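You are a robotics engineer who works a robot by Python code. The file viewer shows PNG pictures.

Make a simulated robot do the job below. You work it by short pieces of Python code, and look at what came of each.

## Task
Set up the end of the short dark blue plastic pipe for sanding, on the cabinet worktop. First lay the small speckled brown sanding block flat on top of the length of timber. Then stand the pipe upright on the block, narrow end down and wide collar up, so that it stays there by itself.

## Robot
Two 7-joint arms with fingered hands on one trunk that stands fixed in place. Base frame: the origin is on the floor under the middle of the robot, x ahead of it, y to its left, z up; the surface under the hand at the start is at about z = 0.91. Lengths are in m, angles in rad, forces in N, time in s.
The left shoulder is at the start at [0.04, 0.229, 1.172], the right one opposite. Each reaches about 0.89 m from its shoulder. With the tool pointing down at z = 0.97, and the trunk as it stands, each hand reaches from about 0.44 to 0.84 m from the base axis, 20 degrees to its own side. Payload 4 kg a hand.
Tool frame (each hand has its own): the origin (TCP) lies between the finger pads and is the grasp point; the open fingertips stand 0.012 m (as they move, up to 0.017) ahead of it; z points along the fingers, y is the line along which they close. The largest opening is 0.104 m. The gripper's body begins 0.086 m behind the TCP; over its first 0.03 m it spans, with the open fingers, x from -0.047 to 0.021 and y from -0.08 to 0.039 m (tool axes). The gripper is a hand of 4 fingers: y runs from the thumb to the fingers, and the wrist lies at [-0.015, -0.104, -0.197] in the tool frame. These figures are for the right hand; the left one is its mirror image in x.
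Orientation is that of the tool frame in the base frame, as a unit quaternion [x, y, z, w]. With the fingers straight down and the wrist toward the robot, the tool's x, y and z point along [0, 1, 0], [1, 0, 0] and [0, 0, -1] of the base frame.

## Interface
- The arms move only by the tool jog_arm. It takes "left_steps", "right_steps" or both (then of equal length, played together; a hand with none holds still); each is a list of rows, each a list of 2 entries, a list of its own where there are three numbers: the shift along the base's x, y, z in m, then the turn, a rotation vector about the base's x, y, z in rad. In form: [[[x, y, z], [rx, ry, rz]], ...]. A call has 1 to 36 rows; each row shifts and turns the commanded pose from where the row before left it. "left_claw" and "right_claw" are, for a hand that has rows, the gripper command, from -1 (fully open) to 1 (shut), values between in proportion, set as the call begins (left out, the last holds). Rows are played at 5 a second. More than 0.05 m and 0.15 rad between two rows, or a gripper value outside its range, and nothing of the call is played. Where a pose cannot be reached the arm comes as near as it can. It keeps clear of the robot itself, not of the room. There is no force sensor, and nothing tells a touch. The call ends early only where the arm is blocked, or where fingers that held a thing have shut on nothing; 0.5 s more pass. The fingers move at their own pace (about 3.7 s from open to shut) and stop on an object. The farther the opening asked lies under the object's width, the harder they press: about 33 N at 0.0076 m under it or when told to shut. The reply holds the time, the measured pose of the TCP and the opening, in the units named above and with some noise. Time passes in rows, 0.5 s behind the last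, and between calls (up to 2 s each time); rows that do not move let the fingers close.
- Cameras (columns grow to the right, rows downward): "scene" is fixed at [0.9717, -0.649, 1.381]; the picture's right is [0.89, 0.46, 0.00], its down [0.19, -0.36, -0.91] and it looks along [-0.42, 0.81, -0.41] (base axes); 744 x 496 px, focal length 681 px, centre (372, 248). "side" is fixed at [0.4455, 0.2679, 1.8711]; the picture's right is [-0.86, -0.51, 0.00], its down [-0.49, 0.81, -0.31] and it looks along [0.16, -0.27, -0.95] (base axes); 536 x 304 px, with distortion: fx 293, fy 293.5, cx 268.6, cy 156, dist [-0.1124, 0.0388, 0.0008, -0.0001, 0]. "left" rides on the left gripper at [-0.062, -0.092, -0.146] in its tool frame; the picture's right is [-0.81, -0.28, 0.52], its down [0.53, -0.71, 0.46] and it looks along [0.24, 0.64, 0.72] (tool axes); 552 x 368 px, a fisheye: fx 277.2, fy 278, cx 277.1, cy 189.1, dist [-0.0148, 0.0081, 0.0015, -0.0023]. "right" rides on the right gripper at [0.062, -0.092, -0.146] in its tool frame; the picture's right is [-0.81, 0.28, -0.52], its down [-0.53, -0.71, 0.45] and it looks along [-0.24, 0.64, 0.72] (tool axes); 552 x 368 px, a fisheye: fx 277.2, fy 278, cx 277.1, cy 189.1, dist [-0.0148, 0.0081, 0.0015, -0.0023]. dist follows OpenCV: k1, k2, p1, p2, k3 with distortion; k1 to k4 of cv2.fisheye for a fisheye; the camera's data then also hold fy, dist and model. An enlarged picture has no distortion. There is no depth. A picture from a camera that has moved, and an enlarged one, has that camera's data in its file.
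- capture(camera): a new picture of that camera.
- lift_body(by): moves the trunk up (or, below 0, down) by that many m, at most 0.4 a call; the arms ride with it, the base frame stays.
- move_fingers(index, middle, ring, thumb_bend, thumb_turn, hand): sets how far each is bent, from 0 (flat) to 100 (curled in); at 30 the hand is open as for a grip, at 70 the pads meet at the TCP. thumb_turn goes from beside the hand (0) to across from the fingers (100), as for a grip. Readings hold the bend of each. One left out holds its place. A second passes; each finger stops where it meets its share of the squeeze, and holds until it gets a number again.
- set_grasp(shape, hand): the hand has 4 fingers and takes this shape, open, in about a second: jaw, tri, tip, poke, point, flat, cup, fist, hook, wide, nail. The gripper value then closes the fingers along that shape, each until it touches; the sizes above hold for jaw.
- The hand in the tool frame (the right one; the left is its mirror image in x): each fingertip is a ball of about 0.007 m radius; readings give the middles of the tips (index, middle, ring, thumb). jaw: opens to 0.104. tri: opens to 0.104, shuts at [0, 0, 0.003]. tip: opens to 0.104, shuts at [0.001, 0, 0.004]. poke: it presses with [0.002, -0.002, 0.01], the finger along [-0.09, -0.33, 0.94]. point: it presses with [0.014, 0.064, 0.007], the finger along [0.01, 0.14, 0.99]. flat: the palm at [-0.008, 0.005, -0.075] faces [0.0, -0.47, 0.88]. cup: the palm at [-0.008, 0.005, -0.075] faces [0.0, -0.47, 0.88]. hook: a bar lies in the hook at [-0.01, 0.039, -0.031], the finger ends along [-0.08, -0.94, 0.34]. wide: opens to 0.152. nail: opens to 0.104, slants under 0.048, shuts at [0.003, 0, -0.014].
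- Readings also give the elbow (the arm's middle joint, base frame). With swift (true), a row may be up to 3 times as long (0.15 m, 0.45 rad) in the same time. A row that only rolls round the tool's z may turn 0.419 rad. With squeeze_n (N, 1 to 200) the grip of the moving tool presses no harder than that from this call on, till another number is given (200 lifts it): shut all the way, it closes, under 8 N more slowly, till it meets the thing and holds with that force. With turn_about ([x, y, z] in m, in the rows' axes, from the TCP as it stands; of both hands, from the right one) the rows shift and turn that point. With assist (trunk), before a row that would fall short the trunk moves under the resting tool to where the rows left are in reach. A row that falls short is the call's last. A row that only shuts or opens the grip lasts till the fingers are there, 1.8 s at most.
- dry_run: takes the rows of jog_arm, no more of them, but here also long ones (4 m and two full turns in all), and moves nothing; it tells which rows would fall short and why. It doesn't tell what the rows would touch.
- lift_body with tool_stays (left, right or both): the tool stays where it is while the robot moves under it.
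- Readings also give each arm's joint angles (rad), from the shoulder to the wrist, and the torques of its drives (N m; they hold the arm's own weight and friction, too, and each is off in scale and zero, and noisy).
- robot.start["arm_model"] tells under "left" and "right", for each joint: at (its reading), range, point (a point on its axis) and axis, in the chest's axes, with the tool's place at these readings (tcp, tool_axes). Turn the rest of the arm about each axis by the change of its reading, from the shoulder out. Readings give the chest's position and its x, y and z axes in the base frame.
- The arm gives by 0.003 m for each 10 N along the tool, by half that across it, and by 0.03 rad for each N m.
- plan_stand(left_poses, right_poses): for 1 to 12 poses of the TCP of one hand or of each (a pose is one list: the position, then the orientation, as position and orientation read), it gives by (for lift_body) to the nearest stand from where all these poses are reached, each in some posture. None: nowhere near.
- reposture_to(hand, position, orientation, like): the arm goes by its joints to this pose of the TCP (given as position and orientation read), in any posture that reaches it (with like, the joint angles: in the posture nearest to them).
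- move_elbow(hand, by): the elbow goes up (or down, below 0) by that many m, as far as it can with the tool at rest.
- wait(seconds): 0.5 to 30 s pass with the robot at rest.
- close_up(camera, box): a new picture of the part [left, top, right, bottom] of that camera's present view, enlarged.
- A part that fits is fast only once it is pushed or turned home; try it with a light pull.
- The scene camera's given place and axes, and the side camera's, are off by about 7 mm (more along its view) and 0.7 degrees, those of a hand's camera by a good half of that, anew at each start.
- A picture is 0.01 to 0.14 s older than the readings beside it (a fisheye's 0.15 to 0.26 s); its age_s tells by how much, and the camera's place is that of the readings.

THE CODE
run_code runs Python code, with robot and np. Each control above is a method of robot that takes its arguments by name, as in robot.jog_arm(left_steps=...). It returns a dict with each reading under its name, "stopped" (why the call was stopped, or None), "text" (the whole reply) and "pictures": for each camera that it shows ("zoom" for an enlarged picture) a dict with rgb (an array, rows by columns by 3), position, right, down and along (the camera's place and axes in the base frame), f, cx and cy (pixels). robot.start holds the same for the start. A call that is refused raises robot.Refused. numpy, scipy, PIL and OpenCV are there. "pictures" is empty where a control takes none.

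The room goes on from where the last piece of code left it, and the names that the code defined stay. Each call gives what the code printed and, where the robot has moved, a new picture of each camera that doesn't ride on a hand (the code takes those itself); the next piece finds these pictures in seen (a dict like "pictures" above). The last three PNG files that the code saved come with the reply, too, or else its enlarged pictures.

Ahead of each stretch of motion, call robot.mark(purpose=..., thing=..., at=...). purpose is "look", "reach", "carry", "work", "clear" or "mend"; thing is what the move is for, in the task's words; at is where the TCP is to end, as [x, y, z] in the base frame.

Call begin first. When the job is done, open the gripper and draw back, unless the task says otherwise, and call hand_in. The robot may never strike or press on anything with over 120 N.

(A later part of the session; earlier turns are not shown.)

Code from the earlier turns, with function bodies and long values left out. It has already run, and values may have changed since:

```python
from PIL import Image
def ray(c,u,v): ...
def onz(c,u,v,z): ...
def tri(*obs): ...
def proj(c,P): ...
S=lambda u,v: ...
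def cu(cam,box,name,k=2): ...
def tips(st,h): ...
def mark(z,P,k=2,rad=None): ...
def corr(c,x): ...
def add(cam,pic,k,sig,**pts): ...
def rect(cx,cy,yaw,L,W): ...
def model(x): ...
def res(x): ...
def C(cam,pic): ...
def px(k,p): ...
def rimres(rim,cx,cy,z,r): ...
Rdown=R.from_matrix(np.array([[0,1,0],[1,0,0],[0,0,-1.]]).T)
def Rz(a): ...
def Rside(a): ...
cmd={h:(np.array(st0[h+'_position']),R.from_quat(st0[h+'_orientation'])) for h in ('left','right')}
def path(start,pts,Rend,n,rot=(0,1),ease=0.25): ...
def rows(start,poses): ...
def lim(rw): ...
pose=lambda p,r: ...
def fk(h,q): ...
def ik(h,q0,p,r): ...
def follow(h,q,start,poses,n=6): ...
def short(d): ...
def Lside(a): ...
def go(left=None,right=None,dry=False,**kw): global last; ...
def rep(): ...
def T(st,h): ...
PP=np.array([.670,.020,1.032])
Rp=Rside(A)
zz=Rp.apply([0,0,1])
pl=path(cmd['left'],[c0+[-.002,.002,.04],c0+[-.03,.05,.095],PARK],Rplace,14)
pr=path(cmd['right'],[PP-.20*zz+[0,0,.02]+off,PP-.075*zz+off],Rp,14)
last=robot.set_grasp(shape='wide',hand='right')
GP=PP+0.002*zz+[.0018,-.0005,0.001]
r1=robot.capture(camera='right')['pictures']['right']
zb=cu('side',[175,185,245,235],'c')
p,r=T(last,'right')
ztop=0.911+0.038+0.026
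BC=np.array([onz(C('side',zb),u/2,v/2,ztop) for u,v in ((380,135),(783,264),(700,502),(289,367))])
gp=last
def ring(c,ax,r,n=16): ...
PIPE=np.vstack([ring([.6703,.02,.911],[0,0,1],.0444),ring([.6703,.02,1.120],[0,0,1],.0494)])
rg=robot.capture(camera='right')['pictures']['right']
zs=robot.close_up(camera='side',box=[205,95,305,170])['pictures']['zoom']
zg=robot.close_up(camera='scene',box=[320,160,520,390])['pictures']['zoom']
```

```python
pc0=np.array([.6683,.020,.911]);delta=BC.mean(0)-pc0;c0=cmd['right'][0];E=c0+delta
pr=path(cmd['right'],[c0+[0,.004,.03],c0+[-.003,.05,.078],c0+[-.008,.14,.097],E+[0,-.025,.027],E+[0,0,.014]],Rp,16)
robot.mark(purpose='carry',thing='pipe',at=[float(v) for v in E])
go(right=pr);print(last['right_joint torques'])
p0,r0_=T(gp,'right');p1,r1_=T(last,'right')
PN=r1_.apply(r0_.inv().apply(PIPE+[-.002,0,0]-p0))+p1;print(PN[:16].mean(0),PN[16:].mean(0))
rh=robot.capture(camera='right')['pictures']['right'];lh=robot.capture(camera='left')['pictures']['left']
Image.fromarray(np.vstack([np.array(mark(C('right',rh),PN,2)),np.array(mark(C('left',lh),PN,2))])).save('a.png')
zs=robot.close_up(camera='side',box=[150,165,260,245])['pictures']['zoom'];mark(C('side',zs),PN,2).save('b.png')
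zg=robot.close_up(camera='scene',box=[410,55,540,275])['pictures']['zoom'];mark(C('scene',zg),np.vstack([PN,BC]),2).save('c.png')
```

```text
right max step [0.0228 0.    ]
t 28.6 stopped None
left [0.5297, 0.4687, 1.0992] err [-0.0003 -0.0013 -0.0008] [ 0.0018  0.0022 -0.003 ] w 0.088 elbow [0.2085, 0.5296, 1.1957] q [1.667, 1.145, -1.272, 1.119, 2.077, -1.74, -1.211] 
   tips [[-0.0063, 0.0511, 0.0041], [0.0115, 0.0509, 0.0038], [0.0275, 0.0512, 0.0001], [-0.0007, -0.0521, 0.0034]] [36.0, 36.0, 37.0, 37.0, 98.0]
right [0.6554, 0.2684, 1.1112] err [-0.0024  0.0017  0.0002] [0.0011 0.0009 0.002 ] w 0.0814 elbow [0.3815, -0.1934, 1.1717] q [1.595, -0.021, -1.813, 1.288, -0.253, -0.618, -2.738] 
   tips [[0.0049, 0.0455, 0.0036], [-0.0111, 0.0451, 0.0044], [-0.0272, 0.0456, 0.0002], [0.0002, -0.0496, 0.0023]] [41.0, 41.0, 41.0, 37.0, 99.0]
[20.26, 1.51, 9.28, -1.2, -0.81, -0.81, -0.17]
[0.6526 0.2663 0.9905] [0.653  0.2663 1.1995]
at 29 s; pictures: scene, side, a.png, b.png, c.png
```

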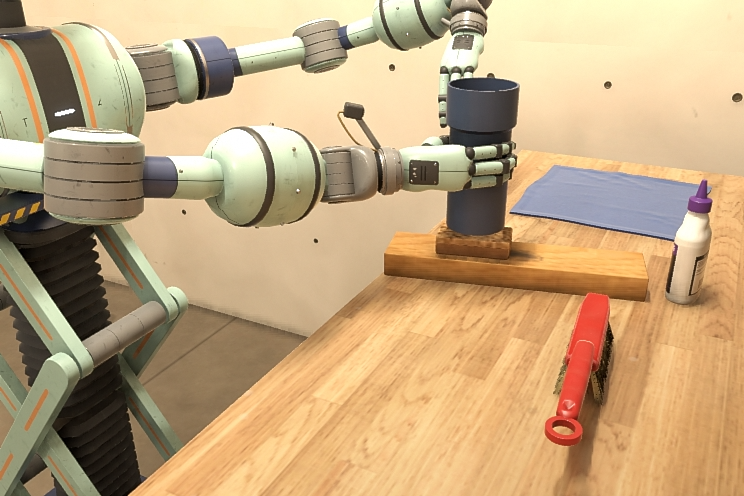

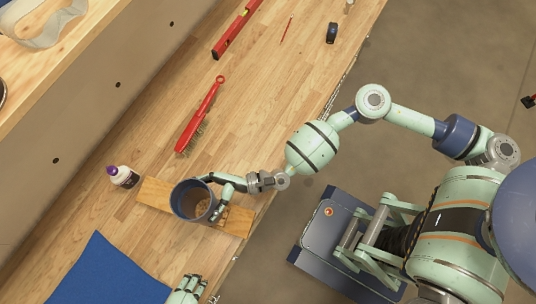

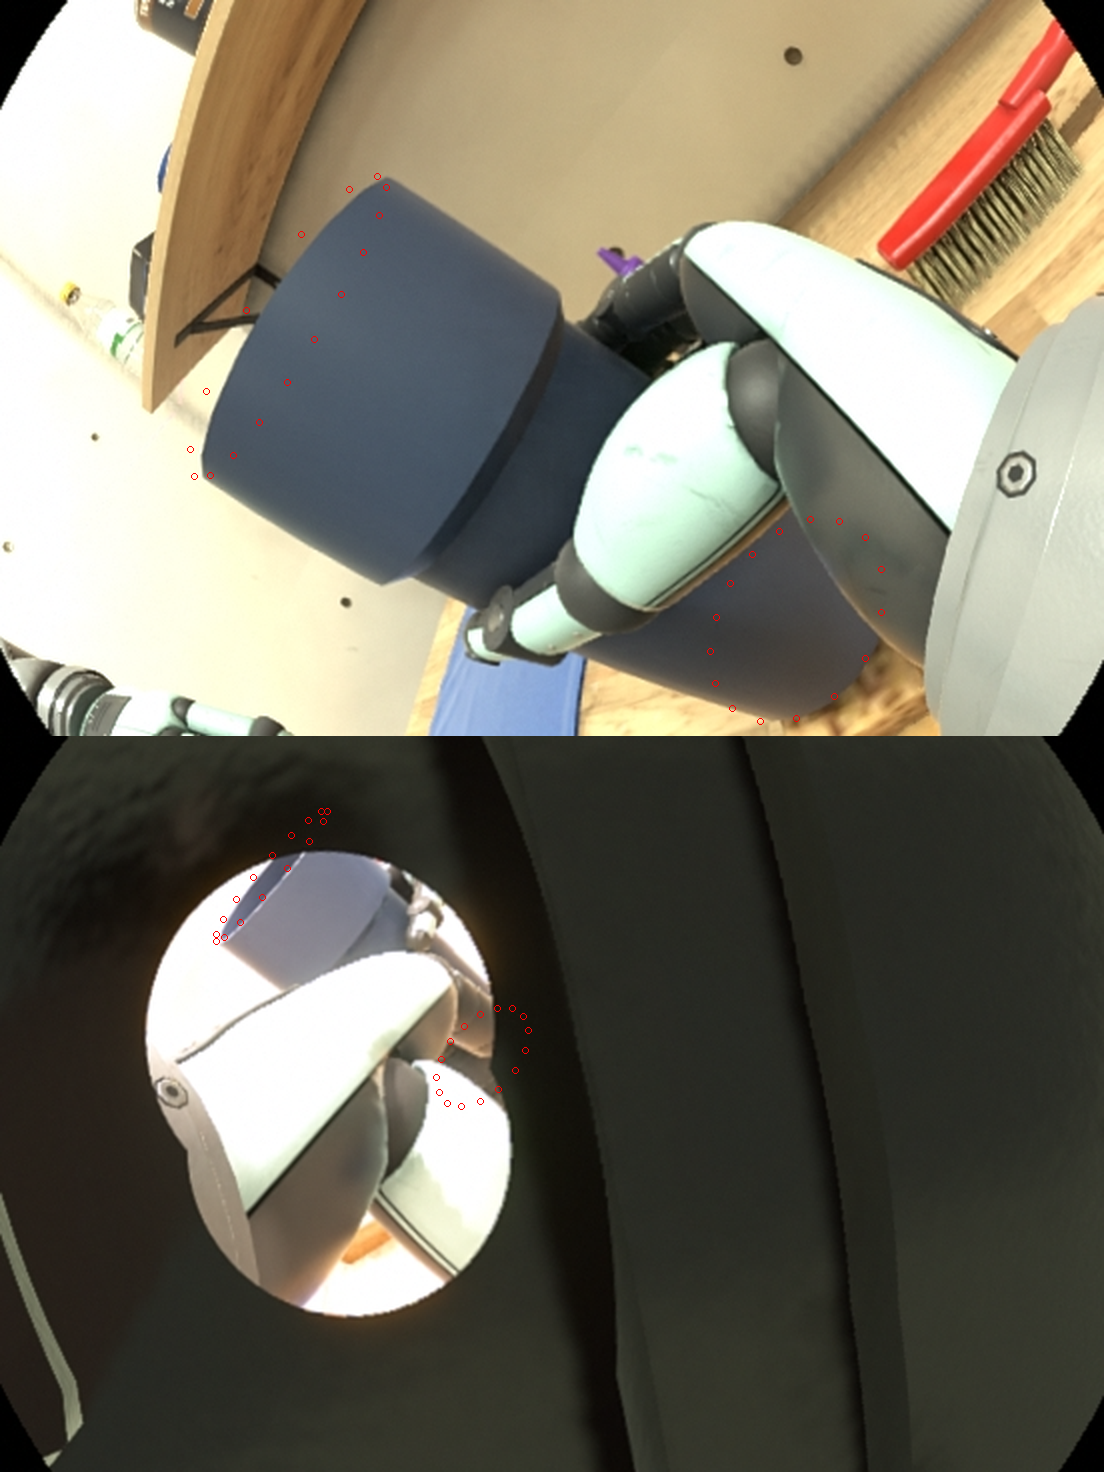

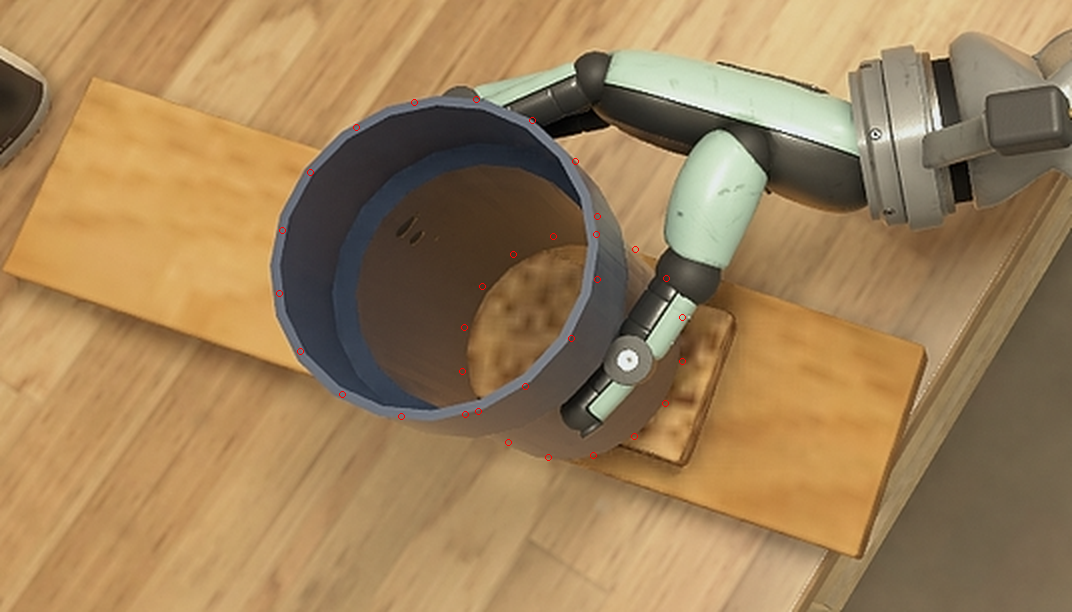

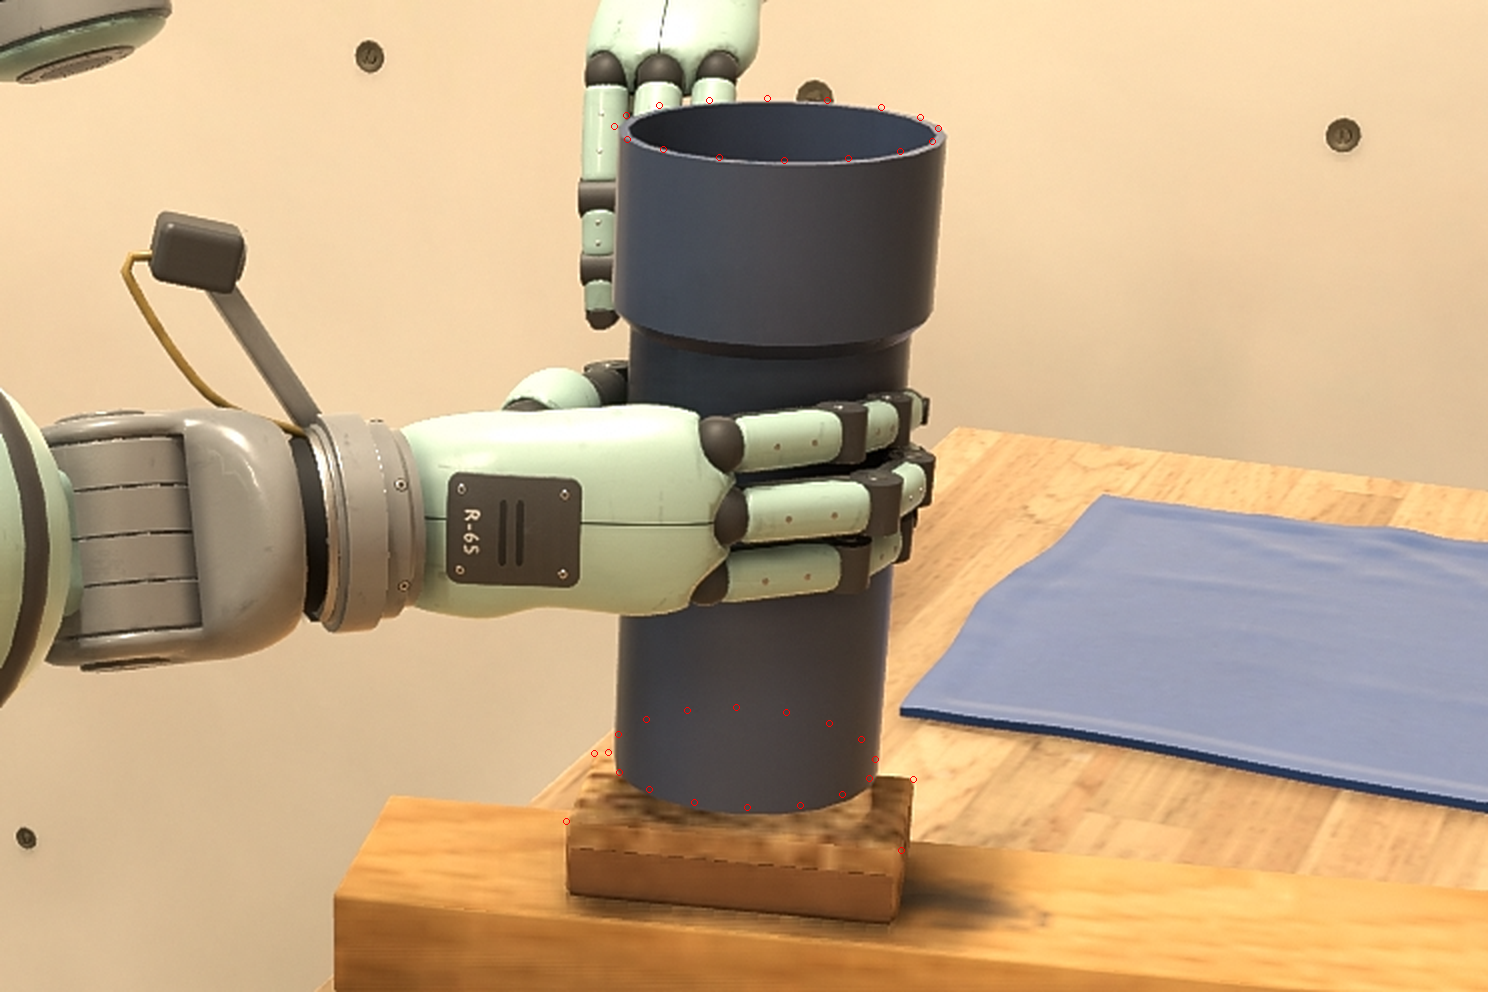

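```python
E2=cmd['right'][0]+[-.001,-.001,-.0155]
robot.mark(purpose='carry',thing='pipe',at=[float(v) for v in E2])
go(right=path(cmd['right'],[E2],Rp,5));print(last['right_joint torques'],last['left_joint torques'])
zg=cu('scene',[420,185,530,270],'a',1)
zs=cu('side',[150,165,260,245],'b')
zl=cu('scene',[350,0,510,110],'c',1)
```

```text
right max step [0.0038 0.    ]
t 30.1 stopped None
left [0.5291, 0.4688, 1.0999] err [-0.0009 -0.0012 -0.0001] [-0.002  -0.0002 -0.001 ] w 0.088 elbow [0.2085, 0.5296, 1.1957] q [1.665, 1.145, -1.272, 1.119, 2.077, -1.74, -1.211] 
   tips [[-0.0063, 0.0511, 0.0041], [0.0115, 0.0509, 0.0038], [0.0275, 0.0512, 0.0001], [-0.0007, -0.0521, 0.0034]] [36.0, 36.0, 37.0, 37.0, 98.0]
right [0.6532, 0.2655, 1.1004] err [-0.0036 -0.0002  0.0049] [ 0.0027 -0.0033  0.004 ] w 0.0813 elbow [0.3831, -0.1965, 1.1565] q [1.545, -0.016, -1.782, 1.281, -0.298, -0.616, -2.761] 
   tips [[0.0056, 0.0445, 0.0042], [-0.0111, 0.0451, 0.0044], [-0.0272, 0.0456, 0.0002], [0.0013, -0.05, 0.0025]] [41.0, 41.0, 41.0, 37.0, 98.0]
[15.36, 0.8, 5.85, -0.36, -0.07, -0.19, -0.36] [13.83, -1.65, 8.89, 1.25, 0.83, 0.2, 0.05]
a 3976.0 -229.0 367.6 (496, 744, 3)
b 1090.8 510.6 -33.6 (306, 536, 3)
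c 3072.4 110.5 1118.3 (496, 744, 3)
at 30 s; pictures: scene, side, a.png, b.png, c.png
```

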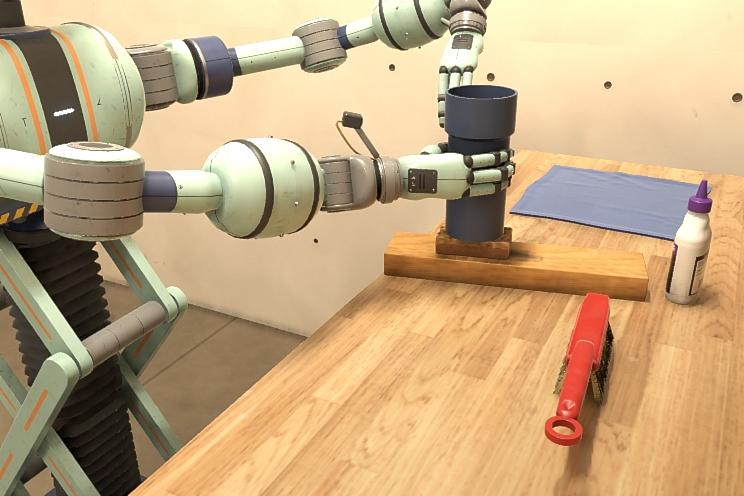

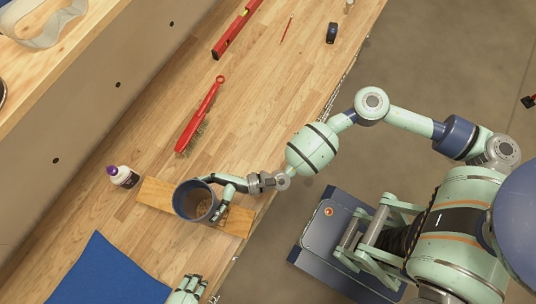

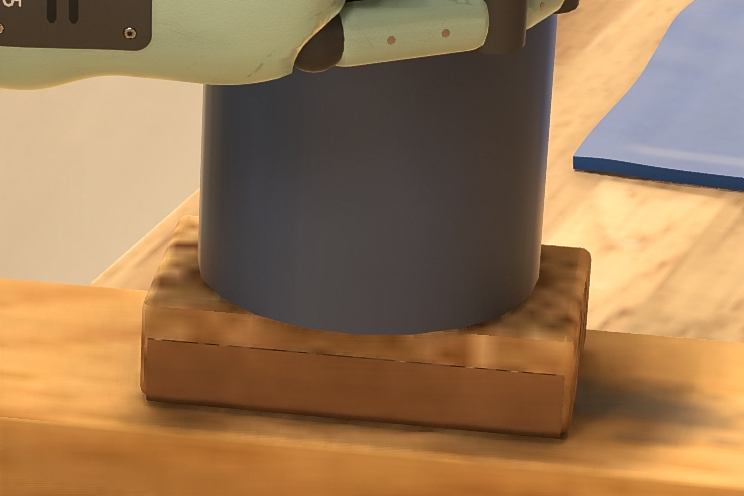

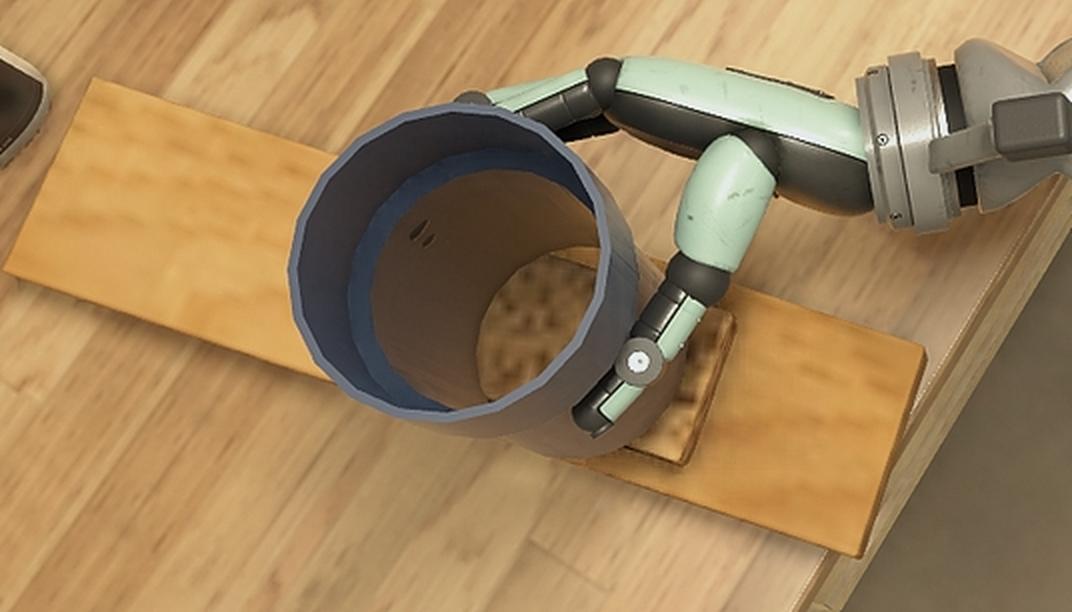

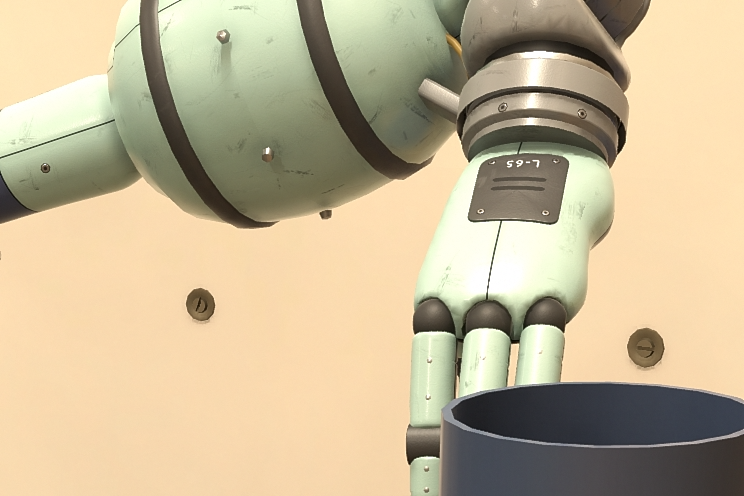

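```python
c0=cmd['right'][0];BACK=np.array([.57,-.04,1.13])
robot.mark(purpose='clear',thing='pipe',at=[float(v) for v in BACK])
go(right=[(c0+[-.001,-.001,.004],Rp)]*4,right_claw=-1)
zg=cu('scene',[410,55,540,275],'a',1)
zs=cu('side',[150,165,260,245],'b')
```

```text
right max step [0.0042 0.    ]
t 31.4 stopped None
left [0.5296, 0.4687, 1.0998] err [-0.0004 -0.0013 -0.0002] [ 0.0002 -0.002  -0.003 ] w 0.088 elbow [0.2085, 0.5296, 1.1957] q [1.667, 1.145, -1.272, 1.119, 2.077, -1.74, -1.211] 
   tips [[-0.0063, 0.0511, 0.0041], [0.0115, 0.0509, 0.0038], [0.0275, 0.0512, 0.0001], [-0.0007, -0.0521, 0.0034]] [36.0, 36.0, 37.0, 37.0, 98.0]
right [0.6566, 0.2651, 1.099] err [ 0.0008  0.0004 -0.0005] [0.0011 0.0009 0.002 ] w 0.1128 elbow [0.3836, -0.196, 1.1566] q [1.55, -0.01, -1.785, 1.288, -0.286, -0.614, -2.765] 
   tips [[0.0057, 0.0607, 0.0019], [-0.0109, 0.0651, 0.0006], [-0.0265, 0.0653, -0.0029], [0.0003, -0.0681, -0.0018]] [28.0, 27.0, 27.0, 8.0, 100.0]
a 1536.2 139.8 435.1 (496, 744, 3)
b 1090.8 510.6 -33.6 (306, 536, 3)
at 32 s; pictures: scene, side, a.png, b.png
```

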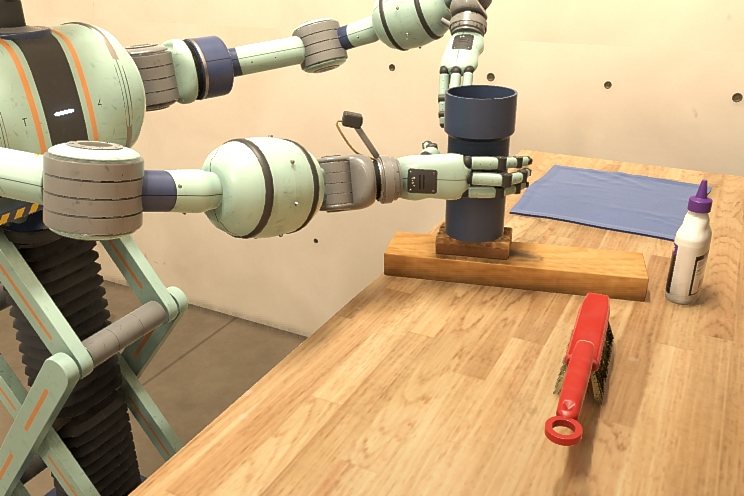

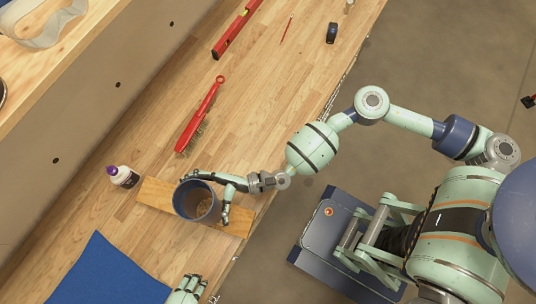

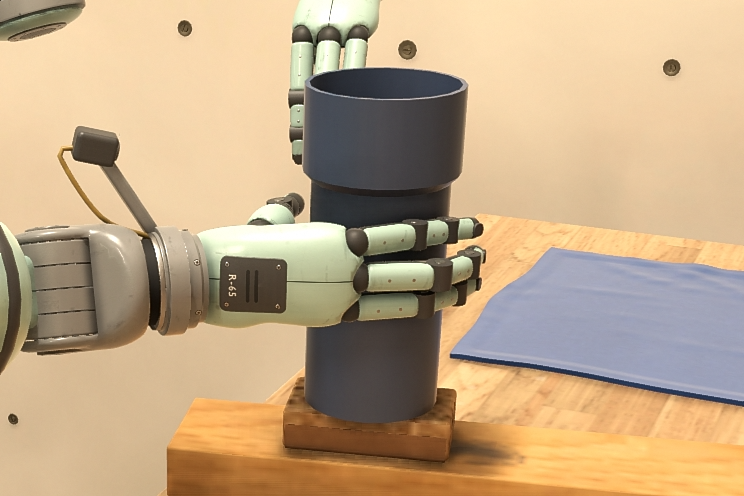

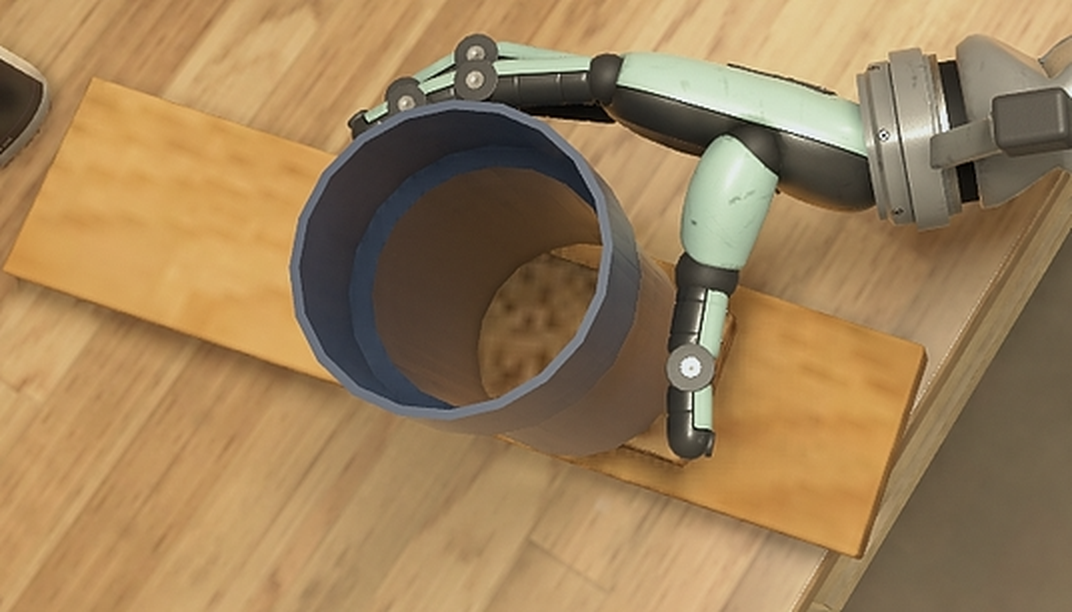

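```python
c0=cmd['right'][0];BACK=c0-.26*zz+[0,0,.02]
robot.mark(purpose='clear',thing='pipe',at=[float(v) for v in BACK])
pr=path(cmd['right'],[c0-.09*zz,BACK],Rp,12)
pl=path(cmd['left'],[[.51,.48,1.10]],Rz(-.15)*Rdown,12,ease=.2)
go(left=pl,right=pr,left_claw=-1)
zg=robot.close_up(camera='scene',box=[410,65,540,285])['pictures']['zoom']
PF=np.vstack([ring([.6535,.264,.977],[0,0,1],.0444),ring([.6535,.264,1.186],[0,0,1],.0494)])
mark(C('scene',zg),PF,2).save('a.png')
zs=robot.close_up(camera='side',box=[150,165,260,245])['pictures']['zoom'];mark(C('side',zs),PF,2).save('b.png')
Image.fromarray(np.hstack([robot.capture(camera=c)['pictures'][c]['rgb'] for c in ('left','right')])).save('c.png')
```

```text
left max step [0.0022 0.115 ]
right max step [0.0265 0.    ]
t 35.4 stopped None
left [0.5086, 0.4806, 1.1] err [-0.0014  0.0006  0.    ] [-0.0013  0.0015 -0.0029] w 0.0984 elbow [0.1031, 0.5694, 1.1893] q [1.707, 1.471, -1.328, 1.756, 1.564, -1.288, 0.143] 
   tips [[-0.0062, 0.0574, 0.0033], [0.0108, 0.0596, 0.0029], [0.0269, 0.06, -0.0003], [0.0003, -0.0595, 0.0018]] [31.0, 30.0, 30.0, 33.0, 97.0]
right [0.6027, 0.0103, 1.1187] err [ 0.0009 -0.0001 -0.0008] [0.0011 0.0009 0.002 ] w 0.152 elbow [0.3129, -0.436, 1.2019] q [1.717, 0.726, -1.939, 1.977, -0.489, -0.588, -2.59] 
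   tips [[0.0057, 0.0827, -0.0148], [-0.0114, 0.0835, -0.0126], [-0.0272, 0.0834, -0.0169], [0.0004, -0.0832, -0.0146]] [14.0, 16.0, 13.0, 0.0, 100.0]
at 35 s; pictures: scene, side, a.png, b.png, c.png
```

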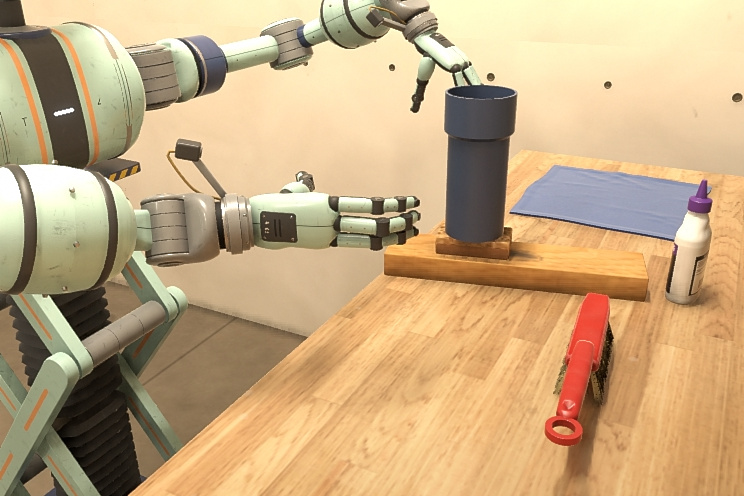

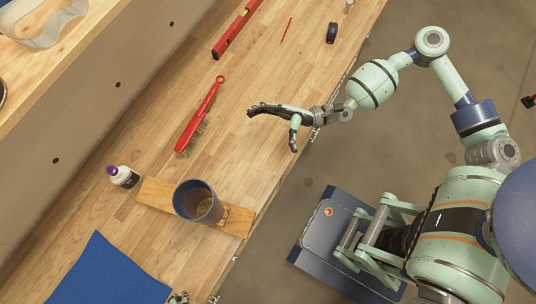

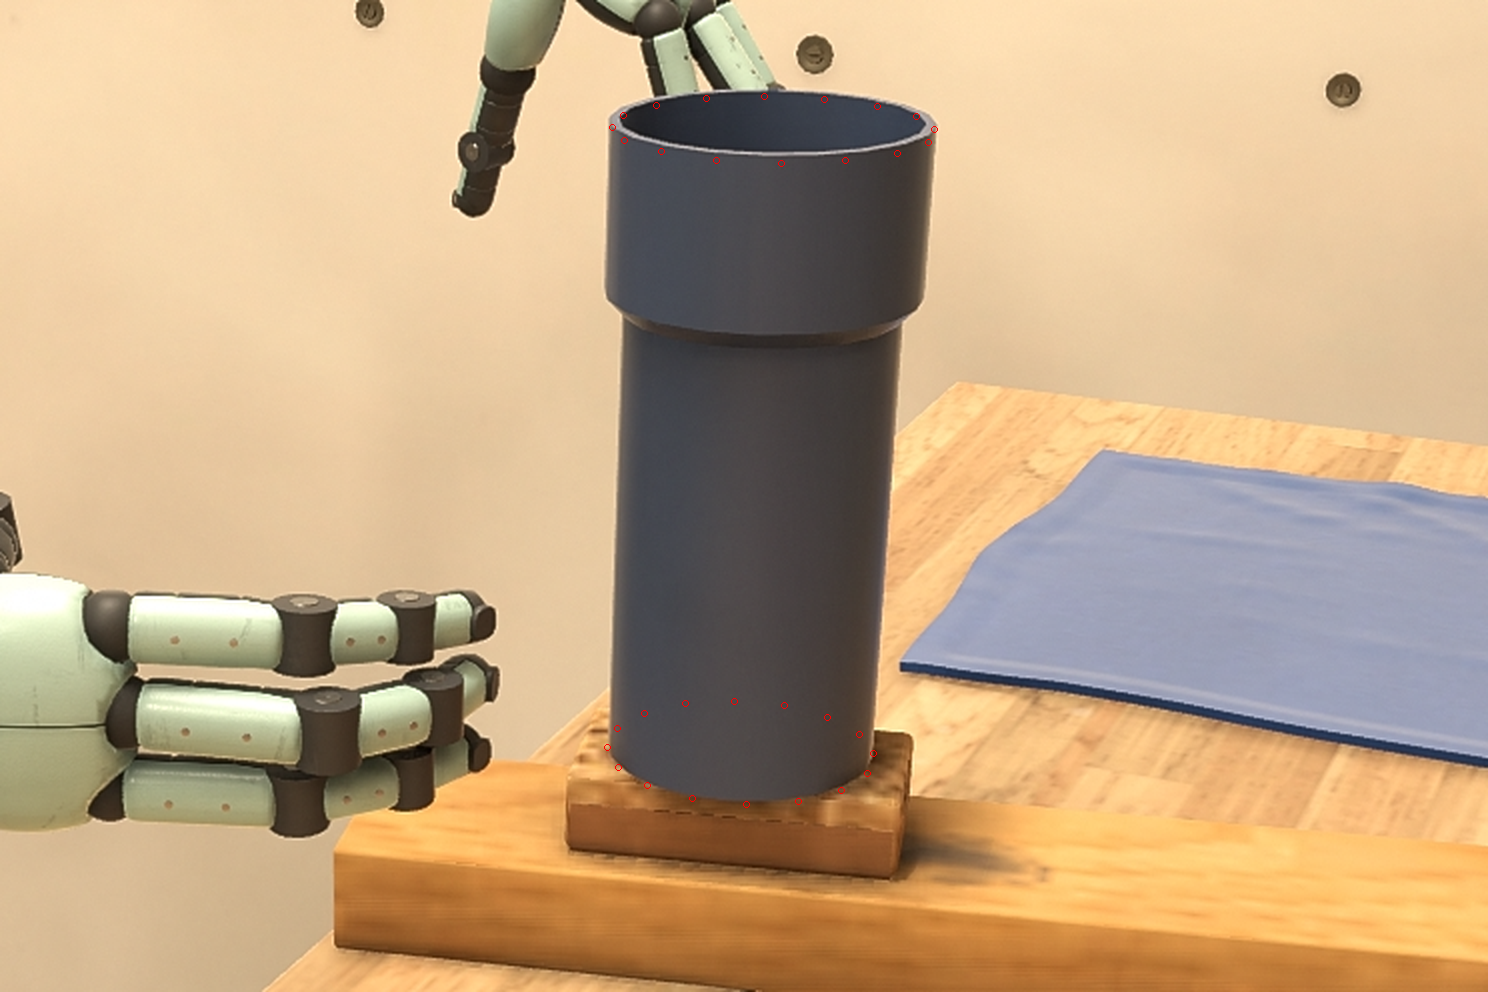

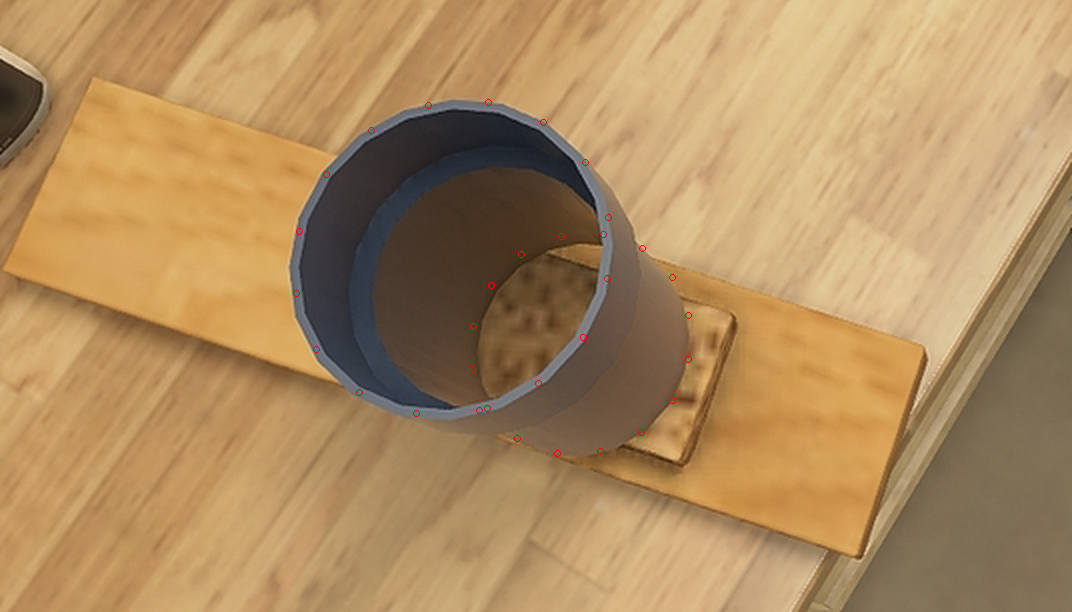

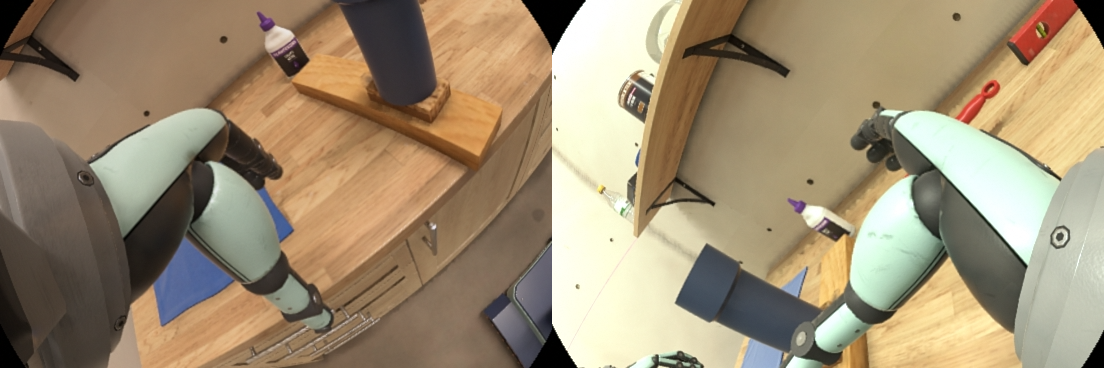

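Request:
hand_in()

```text
Handed in.
```

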